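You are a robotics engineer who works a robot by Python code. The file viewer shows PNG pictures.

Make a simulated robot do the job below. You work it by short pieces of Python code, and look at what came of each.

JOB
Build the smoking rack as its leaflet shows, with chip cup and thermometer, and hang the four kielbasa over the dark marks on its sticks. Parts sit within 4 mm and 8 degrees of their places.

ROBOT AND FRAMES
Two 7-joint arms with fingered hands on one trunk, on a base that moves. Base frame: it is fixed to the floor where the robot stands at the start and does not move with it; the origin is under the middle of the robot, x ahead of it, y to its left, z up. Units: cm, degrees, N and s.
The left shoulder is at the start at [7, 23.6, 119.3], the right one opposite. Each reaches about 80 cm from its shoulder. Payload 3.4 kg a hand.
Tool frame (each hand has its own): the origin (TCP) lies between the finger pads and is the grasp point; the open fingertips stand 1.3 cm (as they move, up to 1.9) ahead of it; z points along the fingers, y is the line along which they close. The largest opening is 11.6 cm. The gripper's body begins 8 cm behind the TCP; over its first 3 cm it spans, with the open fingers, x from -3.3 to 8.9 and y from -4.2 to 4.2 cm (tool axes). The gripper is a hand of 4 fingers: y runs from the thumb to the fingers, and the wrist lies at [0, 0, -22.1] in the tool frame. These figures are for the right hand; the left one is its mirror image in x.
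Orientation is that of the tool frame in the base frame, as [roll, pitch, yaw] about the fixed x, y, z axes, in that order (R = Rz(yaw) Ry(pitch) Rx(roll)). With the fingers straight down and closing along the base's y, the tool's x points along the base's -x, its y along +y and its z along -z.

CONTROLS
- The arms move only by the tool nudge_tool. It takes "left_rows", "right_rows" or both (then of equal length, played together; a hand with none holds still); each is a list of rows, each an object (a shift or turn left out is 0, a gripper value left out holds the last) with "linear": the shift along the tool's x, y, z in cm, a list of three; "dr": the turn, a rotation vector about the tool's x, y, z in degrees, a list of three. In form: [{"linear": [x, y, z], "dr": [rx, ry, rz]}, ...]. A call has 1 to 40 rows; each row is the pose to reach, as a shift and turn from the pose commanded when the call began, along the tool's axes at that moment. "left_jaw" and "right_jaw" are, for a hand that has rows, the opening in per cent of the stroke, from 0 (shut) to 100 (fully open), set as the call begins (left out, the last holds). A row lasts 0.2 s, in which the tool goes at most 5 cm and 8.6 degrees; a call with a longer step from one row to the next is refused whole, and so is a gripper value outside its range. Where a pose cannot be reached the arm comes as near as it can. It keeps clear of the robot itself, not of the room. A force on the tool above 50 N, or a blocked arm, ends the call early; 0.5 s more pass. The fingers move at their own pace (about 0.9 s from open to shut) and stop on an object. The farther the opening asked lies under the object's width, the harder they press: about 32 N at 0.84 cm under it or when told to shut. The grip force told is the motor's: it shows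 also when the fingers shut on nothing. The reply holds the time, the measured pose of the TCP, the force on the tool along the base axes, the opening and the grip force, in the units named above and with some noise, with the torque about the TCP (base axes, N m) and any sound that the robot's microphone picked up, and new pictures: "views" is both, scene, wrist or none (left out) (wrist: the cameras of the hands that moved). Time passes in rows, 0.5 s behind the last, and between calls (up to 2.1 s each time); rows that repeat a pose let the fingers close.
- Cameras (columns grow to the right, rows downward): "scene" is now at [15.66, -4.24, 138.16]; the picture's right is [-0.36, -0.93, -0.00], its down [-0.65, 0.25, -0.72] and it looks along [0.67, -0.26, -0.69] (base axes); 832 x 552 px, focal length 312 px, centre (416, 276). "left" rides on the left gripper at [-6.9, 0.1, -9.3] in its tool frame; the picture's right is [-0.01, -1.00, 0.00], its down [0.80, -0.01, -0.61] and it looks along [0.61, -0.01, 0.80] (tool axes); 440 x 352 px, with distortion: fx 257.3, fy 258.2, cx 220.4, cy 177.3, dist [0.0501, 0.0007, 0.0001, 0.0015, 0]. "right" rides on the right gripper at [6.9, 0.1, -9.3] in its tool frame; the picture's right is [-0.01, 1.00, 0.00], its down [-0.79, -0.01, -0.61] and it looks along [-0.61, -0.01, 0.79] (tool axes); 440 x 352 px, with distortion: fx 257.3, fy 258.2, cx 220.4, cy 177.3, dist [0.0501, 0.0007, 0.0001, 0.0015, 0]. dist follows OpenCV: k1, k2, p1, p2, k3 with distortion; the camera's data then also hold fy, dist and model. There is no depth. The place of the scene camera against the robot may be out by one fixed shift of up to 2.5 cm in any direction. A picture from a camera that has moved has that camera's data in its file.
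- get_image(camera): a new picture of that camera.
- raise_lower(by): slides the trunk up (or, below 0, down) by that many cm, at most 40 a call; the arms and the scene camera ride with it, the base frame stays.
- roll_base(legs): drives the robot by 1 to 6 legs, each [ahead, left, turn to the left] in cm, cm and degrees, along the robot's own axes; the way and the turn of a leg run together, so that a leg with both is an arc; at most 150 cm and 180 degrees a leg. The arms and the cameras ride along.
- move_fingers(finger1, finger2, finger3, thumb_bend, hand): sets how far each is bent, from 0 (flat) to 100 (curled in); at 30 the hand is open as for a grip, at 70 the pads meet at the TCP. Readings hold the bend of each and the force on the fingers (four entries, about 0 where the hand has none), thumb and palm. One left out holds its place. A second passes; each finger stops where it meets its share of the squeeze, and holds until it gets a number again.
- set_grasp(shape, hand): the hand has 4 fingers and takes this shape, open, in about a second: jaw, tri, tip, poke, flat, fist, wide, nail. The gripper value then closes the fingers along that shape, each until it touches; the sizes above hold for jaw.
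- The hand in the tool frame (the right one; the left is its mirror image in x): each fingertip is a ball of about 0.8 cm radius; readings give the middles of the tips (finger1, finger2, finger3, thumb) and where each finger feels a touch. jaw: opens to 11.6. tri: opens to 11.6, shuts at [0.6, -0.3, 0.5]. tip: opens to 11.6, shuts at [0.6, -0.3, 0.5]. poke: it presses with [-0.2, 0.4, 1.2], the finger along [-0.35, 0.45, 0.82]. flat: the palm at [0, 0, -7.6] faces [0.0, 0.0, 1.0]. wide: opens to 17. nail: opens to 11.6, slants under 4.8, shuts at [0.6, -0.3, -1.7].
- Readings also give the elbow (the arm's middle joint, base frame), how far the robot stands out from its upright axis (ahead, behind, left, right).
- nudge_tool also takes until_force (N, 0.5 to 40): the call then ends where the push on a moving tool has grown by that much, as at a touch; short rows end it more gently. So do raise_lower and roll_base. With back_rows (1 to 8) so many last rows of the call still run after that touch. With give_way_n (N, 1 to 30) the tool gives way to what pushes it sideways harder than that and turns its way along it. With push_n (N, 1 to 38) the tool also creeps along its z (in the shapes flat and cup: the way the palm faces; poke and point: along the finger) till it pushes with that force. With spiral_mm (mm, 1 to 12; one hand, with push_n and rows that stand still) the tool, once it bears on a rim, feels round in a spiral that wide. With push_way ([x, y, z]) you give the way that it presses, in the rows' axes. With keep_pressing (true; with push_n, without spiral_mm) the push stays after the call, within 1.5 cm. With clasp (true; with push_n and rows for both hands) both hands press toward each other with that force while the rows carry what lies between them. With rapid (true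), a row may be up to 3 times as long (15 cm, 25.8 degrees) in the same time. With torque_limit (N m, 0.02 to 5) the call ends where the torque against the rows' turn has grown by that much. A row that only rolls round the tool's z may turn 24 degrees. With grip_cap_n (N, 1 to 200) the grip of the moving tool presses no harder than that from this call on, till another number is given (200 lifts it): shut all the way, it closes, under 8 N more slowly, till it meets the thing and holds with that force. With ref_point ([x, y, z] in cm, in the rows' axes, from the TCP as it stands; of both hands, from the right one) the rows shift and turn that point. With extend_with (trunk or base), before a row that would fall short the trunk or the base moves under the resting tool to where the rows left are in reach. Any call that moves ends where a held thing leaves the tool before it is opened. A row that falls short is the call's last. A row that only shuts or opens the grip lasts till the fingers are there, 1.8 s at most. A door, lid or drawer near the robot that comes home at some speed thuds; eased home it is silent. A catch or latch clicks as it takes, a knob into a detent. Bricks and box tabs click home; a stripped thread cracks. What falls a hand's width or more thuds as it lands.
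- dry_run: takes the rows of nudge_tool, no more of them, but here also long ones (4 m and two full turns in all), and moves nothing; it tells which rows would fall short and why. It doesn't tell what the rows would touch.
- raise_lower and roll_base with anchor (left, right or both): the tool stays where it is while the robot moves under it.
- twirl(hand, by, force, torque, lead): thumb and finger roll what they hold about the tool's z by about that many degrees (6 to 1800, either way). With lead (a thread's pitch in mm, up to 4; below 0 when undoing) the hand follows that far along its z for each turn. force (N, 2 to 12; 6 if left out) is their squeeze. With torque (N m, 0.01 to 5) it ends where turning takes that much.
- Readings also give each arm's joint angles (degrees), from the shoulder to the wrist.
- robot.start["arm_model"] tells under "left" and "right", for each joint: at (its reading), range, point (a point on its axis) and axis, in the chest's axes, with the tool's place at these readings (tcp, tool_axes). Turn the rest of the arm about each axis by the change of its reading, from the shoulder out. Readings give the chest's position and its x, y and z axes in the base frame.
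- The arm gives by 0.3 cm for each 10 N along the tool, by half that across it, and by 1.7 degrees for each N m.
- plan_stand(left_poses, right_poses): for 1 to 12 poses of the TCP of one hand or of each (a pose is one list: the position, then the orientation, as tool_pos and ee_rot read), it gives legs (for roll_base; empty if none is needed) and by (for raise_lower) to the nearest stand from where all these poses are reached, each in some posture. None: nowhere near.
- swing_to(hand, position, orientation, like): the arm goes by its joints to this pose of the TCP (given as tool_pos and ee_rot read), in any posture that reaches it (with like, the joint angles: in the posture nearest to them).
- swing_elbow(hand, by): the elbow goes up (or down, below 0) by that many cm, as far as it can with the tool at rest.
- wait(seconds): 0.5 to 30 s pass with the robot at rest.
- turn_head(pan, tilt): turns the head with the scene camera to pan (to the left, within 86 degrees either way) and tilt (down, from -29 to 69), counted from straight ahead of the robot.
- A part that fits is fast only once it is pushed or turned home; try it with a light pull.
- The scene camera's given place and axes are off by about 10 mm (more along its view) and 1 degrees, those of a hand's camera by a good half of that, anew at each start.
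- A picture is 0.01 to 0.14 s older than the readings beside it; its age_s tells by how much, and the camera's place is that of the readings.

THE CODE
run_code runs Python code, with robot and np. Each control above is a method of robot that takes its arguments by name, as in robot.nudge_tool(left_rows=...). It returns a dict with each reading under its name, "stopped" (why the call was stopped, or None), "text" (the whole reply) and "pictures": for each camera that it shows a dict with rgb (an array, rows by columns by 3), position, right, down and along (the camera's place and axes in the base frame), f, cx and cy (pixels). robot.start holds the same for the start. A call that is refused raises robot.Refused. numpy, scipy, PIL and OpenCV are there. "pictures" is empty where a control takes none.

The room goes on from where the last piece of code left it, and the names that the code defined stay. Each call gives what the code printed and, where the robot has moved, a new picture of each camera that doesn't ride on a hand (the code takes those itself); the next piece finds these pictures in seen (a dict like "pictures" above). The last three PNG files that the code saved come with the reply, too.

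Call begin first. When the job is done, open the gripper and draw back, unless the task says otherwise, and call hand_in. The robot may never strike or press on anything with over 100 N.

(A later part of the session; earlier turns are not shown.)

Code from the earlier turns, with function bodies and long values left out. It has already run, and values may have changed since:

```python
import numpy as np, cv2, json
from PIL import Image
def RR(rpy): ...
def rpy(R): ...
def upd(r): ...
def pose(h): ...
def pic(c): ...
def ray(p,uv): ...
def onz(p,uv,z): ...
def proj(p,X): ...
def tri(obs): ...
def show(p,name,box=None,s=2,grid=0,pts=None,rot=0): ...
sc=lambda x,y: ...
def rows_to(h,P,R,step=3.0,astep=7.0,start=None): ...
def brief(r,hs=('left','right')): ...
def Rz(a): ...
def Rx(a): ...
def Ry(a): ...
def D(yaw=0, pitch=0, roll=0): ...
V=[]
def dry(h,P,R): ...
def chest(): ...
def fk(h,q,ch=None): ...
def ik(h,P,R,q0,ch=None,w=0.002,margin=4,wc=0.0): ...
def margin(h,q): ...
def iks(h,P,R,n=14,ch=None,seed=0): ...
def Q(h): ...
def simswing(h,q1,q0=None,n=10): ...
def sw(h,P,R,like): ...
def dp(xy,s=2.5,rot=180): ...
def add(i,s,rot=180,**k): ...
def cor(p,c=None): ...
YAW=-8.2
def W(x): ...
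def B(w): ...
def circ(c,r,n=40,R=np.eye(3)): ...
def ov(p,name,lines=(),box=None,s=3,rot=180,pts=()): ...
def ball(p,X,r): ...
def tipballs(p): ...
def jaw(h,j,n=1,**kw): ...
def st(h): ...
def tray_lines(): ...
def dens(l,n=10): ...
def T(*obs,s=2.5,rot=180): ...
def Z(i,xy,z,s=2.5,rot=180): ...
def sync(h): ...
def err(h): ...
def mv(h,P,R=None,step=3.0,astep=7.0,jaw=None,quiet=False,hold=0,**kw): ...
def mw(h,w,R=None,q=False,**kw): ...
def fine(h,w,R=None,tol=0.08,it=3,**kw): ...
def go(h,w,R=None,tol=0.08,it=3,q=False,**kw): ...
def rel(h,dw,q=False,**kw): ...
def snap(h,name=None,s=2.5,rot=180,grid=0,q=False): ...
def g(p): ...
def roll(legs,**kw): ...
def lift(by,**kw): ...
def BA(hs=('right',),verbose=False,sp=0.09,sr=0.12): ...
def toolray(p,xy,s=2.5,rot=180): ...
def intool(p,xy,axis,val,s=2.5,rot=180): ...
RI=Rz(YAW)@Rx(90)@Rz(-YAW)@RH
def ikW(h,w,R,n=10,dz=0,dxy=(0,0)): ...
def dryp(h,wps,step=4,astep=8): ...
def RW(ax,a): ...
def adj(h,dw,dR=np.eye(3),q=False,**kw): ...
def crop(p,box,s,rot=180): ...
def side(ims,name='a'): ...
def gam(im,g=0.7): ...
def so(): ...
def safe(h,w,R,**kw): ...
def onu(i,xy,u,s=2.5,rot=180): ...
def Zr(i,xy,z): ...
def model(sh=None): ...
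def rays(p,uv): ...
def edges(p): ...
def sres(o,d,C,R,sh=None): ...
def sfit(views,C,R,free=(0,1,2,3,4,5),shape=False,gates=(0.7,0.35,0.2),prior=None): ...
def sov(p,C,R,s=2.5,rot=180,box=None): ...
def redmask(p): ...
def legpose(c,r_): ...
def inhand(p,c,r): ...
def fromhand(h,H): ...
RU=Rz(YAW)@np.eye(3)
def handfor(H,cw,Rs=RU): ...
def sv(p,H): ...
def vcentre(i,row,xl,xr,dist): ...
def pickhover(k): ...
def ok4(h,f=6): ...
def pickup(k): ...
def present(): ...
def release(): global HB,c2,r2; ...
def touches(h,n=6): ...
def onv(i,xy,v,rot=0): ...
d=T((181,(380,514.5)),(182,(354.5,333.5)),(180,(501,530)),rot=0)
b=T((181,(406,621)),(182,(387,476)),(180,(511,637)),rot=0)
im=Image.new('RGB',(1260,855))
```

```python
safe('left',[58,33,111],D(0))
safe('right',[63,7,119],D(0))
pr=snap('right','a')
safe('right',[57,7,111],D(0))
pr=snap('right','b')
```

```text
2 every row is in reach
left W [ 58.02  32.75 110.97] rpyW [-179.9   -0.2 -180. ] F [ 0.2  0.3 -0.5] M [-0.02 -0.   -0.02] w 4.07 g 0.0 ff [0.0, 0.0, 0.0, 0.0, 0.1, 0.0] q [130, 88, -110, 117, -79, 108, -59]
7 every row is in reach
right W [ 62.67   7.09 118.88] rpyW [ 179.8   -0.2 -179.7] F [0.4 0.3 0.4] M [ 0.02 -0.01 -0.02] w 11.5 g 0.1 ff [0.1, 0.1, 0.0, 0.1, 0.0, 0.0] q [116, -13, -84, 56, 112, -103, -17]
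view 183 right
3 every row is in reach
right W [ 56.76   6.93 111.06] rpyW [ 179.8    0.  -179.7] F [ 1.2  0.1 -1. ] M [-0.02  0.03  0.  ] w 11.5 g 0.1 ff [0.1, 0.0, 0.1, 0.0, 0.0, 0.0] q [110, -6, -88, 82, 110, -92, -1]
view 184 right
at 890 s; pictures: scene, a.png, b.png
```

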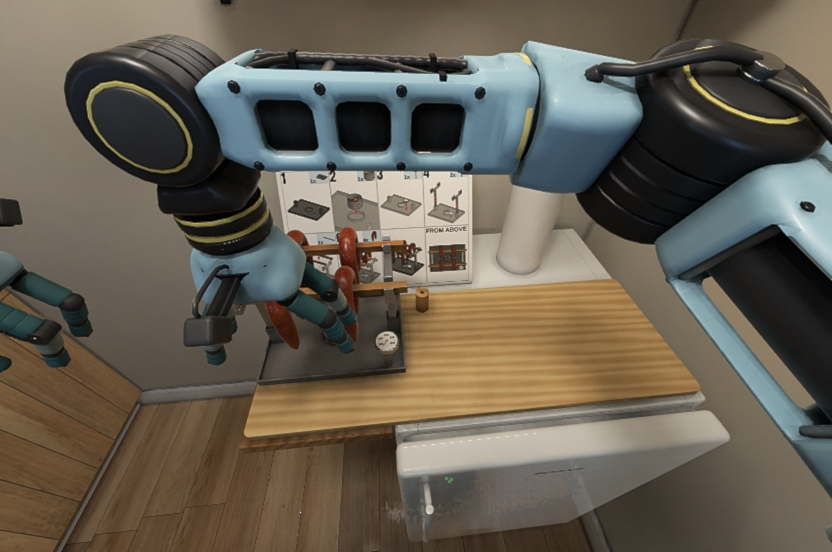

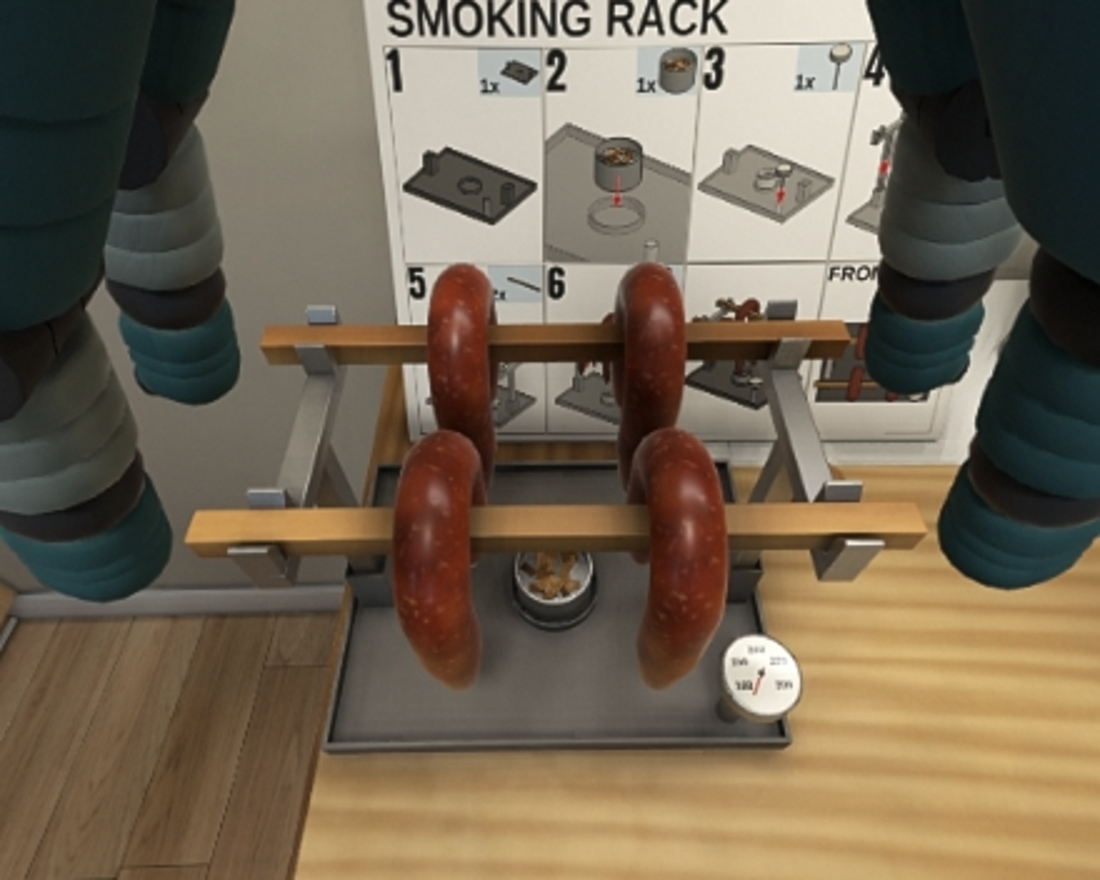

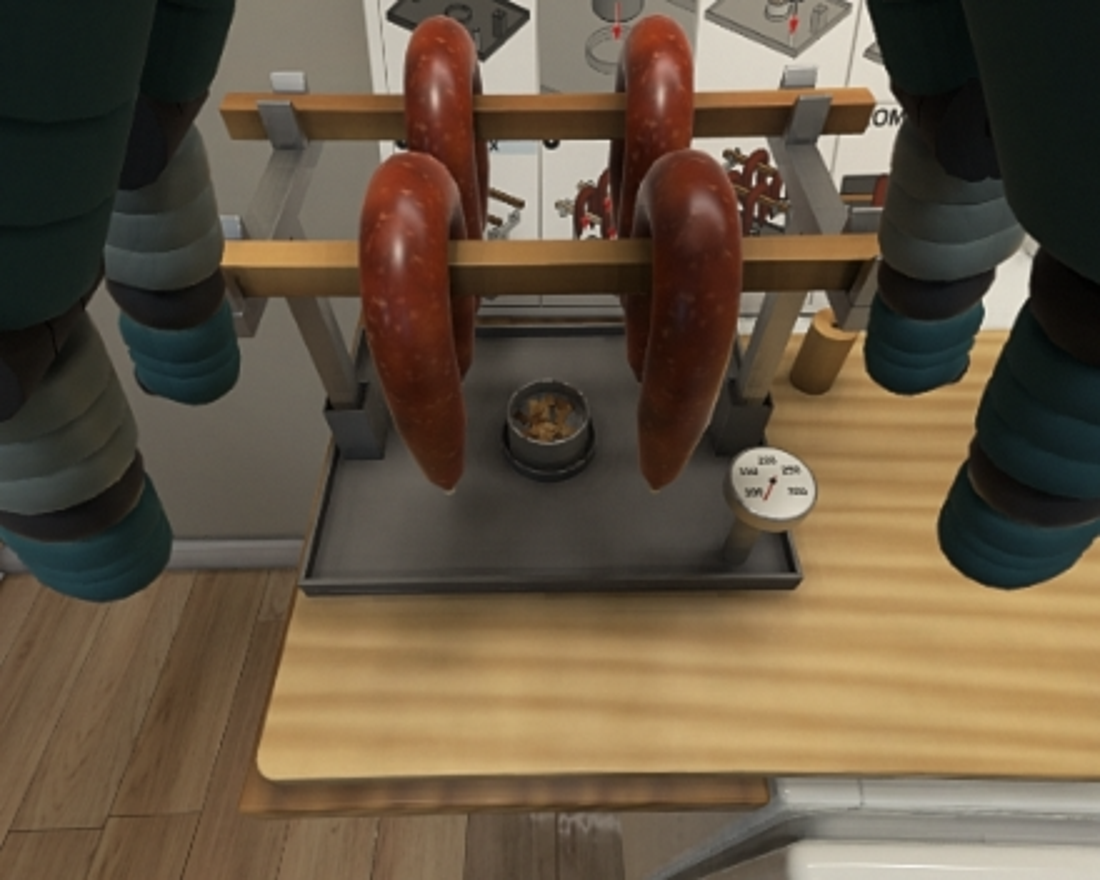

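```python
i=183
fl,fr,bl,br=Z(i,(190,520),105.3),Z(i,(922,513),105.3),Z(i,(264,334),105.3),Z(i,(846,328),105.3)
print(fl,fr,bl,br,'centres',(fl[1]+fr[1])/2,(bl[1]+br[1])/2)
tl,tr=Z(i,(323,744),88.0),Z(i,(791,738),88.0);print('tray',tl,tr,(tl[1]+tr[1])/2, 'cup',Z(i,(553,573),90))
for u,v in ((68.7,11.45),(68.7,2.45),(78.7,11.45),(78.7,2.45)):
    c,r_=sfit([V[183],V[184]],B([u,v,103.8]),RU,prior=[.3,.4,.3,4,4,4],gates=(0.4,0.25,0.15));print((u,v),W(c),rpy(Rz(-YAW)@r_@RU.T@Rz(YAW)))
```

```text
[ 68.76  21.14 105.3 ] [ 68.66  -6.99 105.3 ] [ 78.89  20.91 105.3 ] [ 78.81  -7.03 105.3 ] centres 7.07500326025971 6.941689848093036
tray [64.45 20.03 88.  ] [64.44 -5.97 88.  ] 7.030415724551563 cup [73.43  7.13 90.  ]
n [137, 214] rms 0.066 d [-0.36  0.15  0.23  0.04 -2.9  -0.31]
(68.7, 11.45) [ 68.34  11.6  104.03] [ 0.05 -2.9  -0.31]
n [134, 168] rms 0.08 d [ 0.08 -0.1  -0.23  1.31 -1.24 -0.08]
(68.7, 2.45) [ 68.78   2.35 103.57] [ 1.31 -1.24 -0.1 ]
n [154, 129] rms 0.075 d [-0.07  0.05  0.12  0.37  1.8   1.46]
(78.7, 11.45) [ 78.63  11.5  103.92] [0.4  1.79 1.46]
n [113, 104] rms 0.073 d [-0.1  -0.07  0.05 -1.1   1.18 -0.79]
(78.7, 2.45) [ 78.6    2.38 103.85] [-1.1   1.17 -0.8 ]
at 890 s; pictures: none, as the robot has not moved
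```

```python
safe('right',[55,7,116],D(0));safe('right',[54,-22,114],D(0));safe('right',[52,-30,108],D(0))
jaw('left',100,5)
try: safe('left',[54,33,105],D(0))
except AssertionError: pass
upd(robot.wait(seconds=5));st('left');st('right')
p=snap('scene');show(p,'a',box=(190,130,530,400),s=3)
```

```text
2 every row is in reach
right W [ 54.84   7.04 116.23] rpyW [ 179.8   -0.2 -179.7] F [ 0.2  0.1 -0.4] M [-0.02  0.01 -0.02] w 11.5 g 0.0 ff [0.0, 0.0, 0.0, 0.0, 0.0, 0.1] q [116, -7, -83, 80, 115, -97, 0]
8 every row is in reach
right W [ 53.66 -21.89 113.97] rpyW [ 179.7   -0.2 -179.7] F [-0.5 -0.8 -0.4] M [-0.03  0.04  0.01] w 11.5 g 0.0 ff [0.1, 0.1, 0.0, 0.1, 0.0, 0.0] q [109, 55, -79, 129, 116, -103, -13]
3 every row is in reach
right W [ 51.78 -30.02 108.04] rpyW [ 179.7   -0.2 -179.7] F [0.8 0.1 0.9] M [ 0.01  0.01 -0.02] w 11.5 g 0.2 ff [0.0, 0.1, 0.0, 0.0, 0.0, 0.0] q [101, 78, -81, 140, 107, -100, -27]
2 every row is in reach
left W [ 53.99  32.78 105.06] rpyW [ 180.    -0.1 -180. ] F [ 0.5 -0.5 -0.6] M [ 0.01 -0.03  0.02] w 11.59 g 0.1 ff [0.0, 0.0, 0.1, 0.1, 0.1, 0.1] q [130, 100, -114, 129, -86, 106, -59]
left W [ 53.99  32.79 105.07] rpyW [ 180.    -0.2 -180. ] F [-0.1 -0.4 -1.1] M [-0.03 -0.03  0.02] w 11.59 g 0.0 ff [0.0, 0.1, 0.0, 0.0, 0.1, 0.0] q [130, 100, -114, 129, -86, 106, -59]
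right W [ 51.75 -30.04 108.04] rpyW [ 179.8   -0.2 -179.7] F [-0.2  0.3 -0.7] M [ 0.01 -0.01 -0.02] w 11.5 g 0.0 ff [0.0, 0.0, 0.0, 0.1, 0.1, 0.0] q [103, 78, -82, 140, 108, -101, -27]
view 185 scene
at 904 s; pictures: scene, a.png
```

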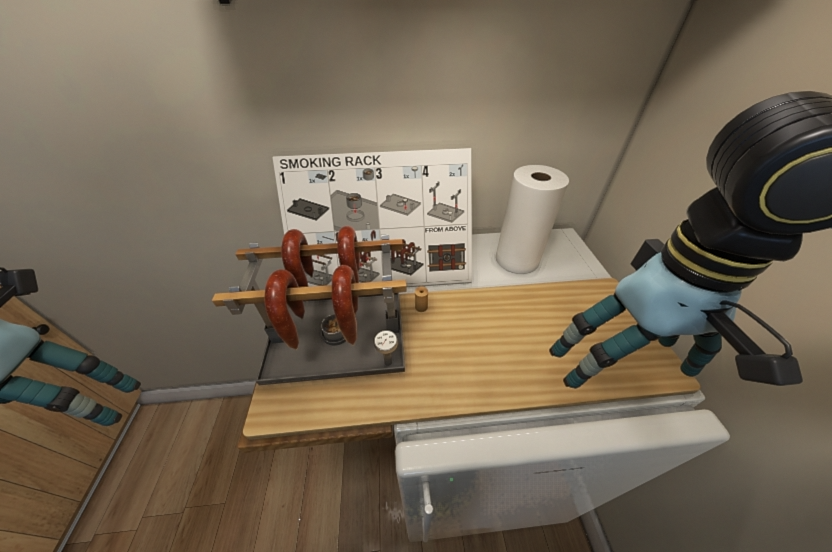

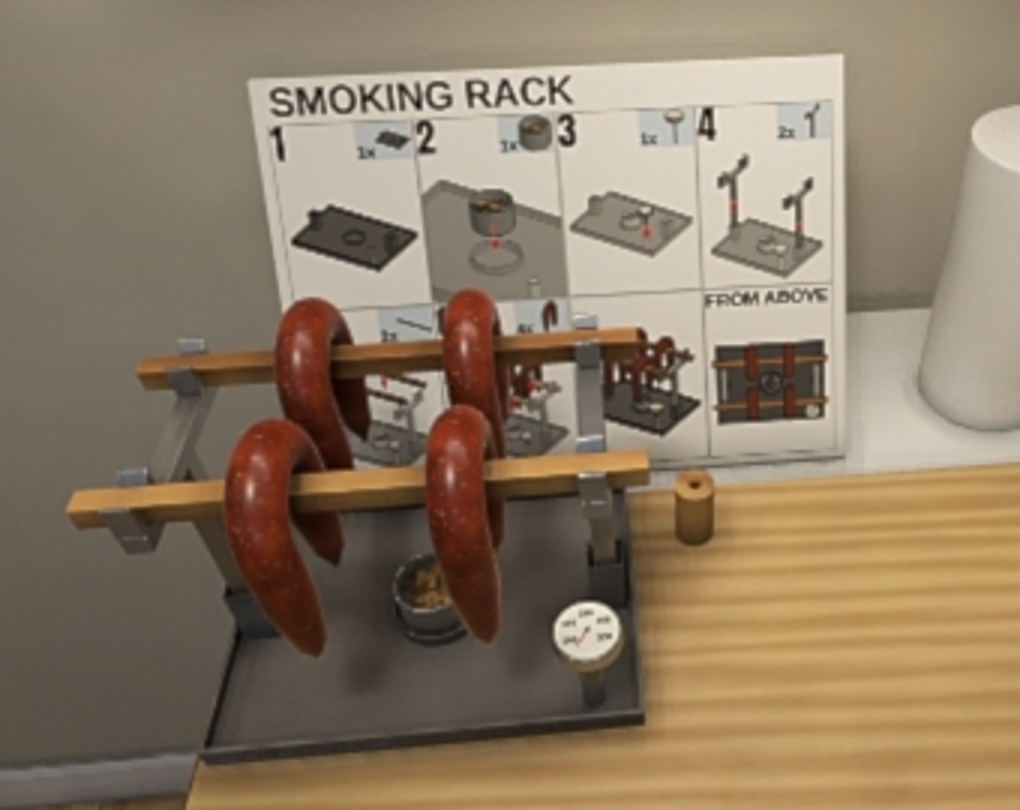

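Request:
hand_in()

```text
Handed in.
```

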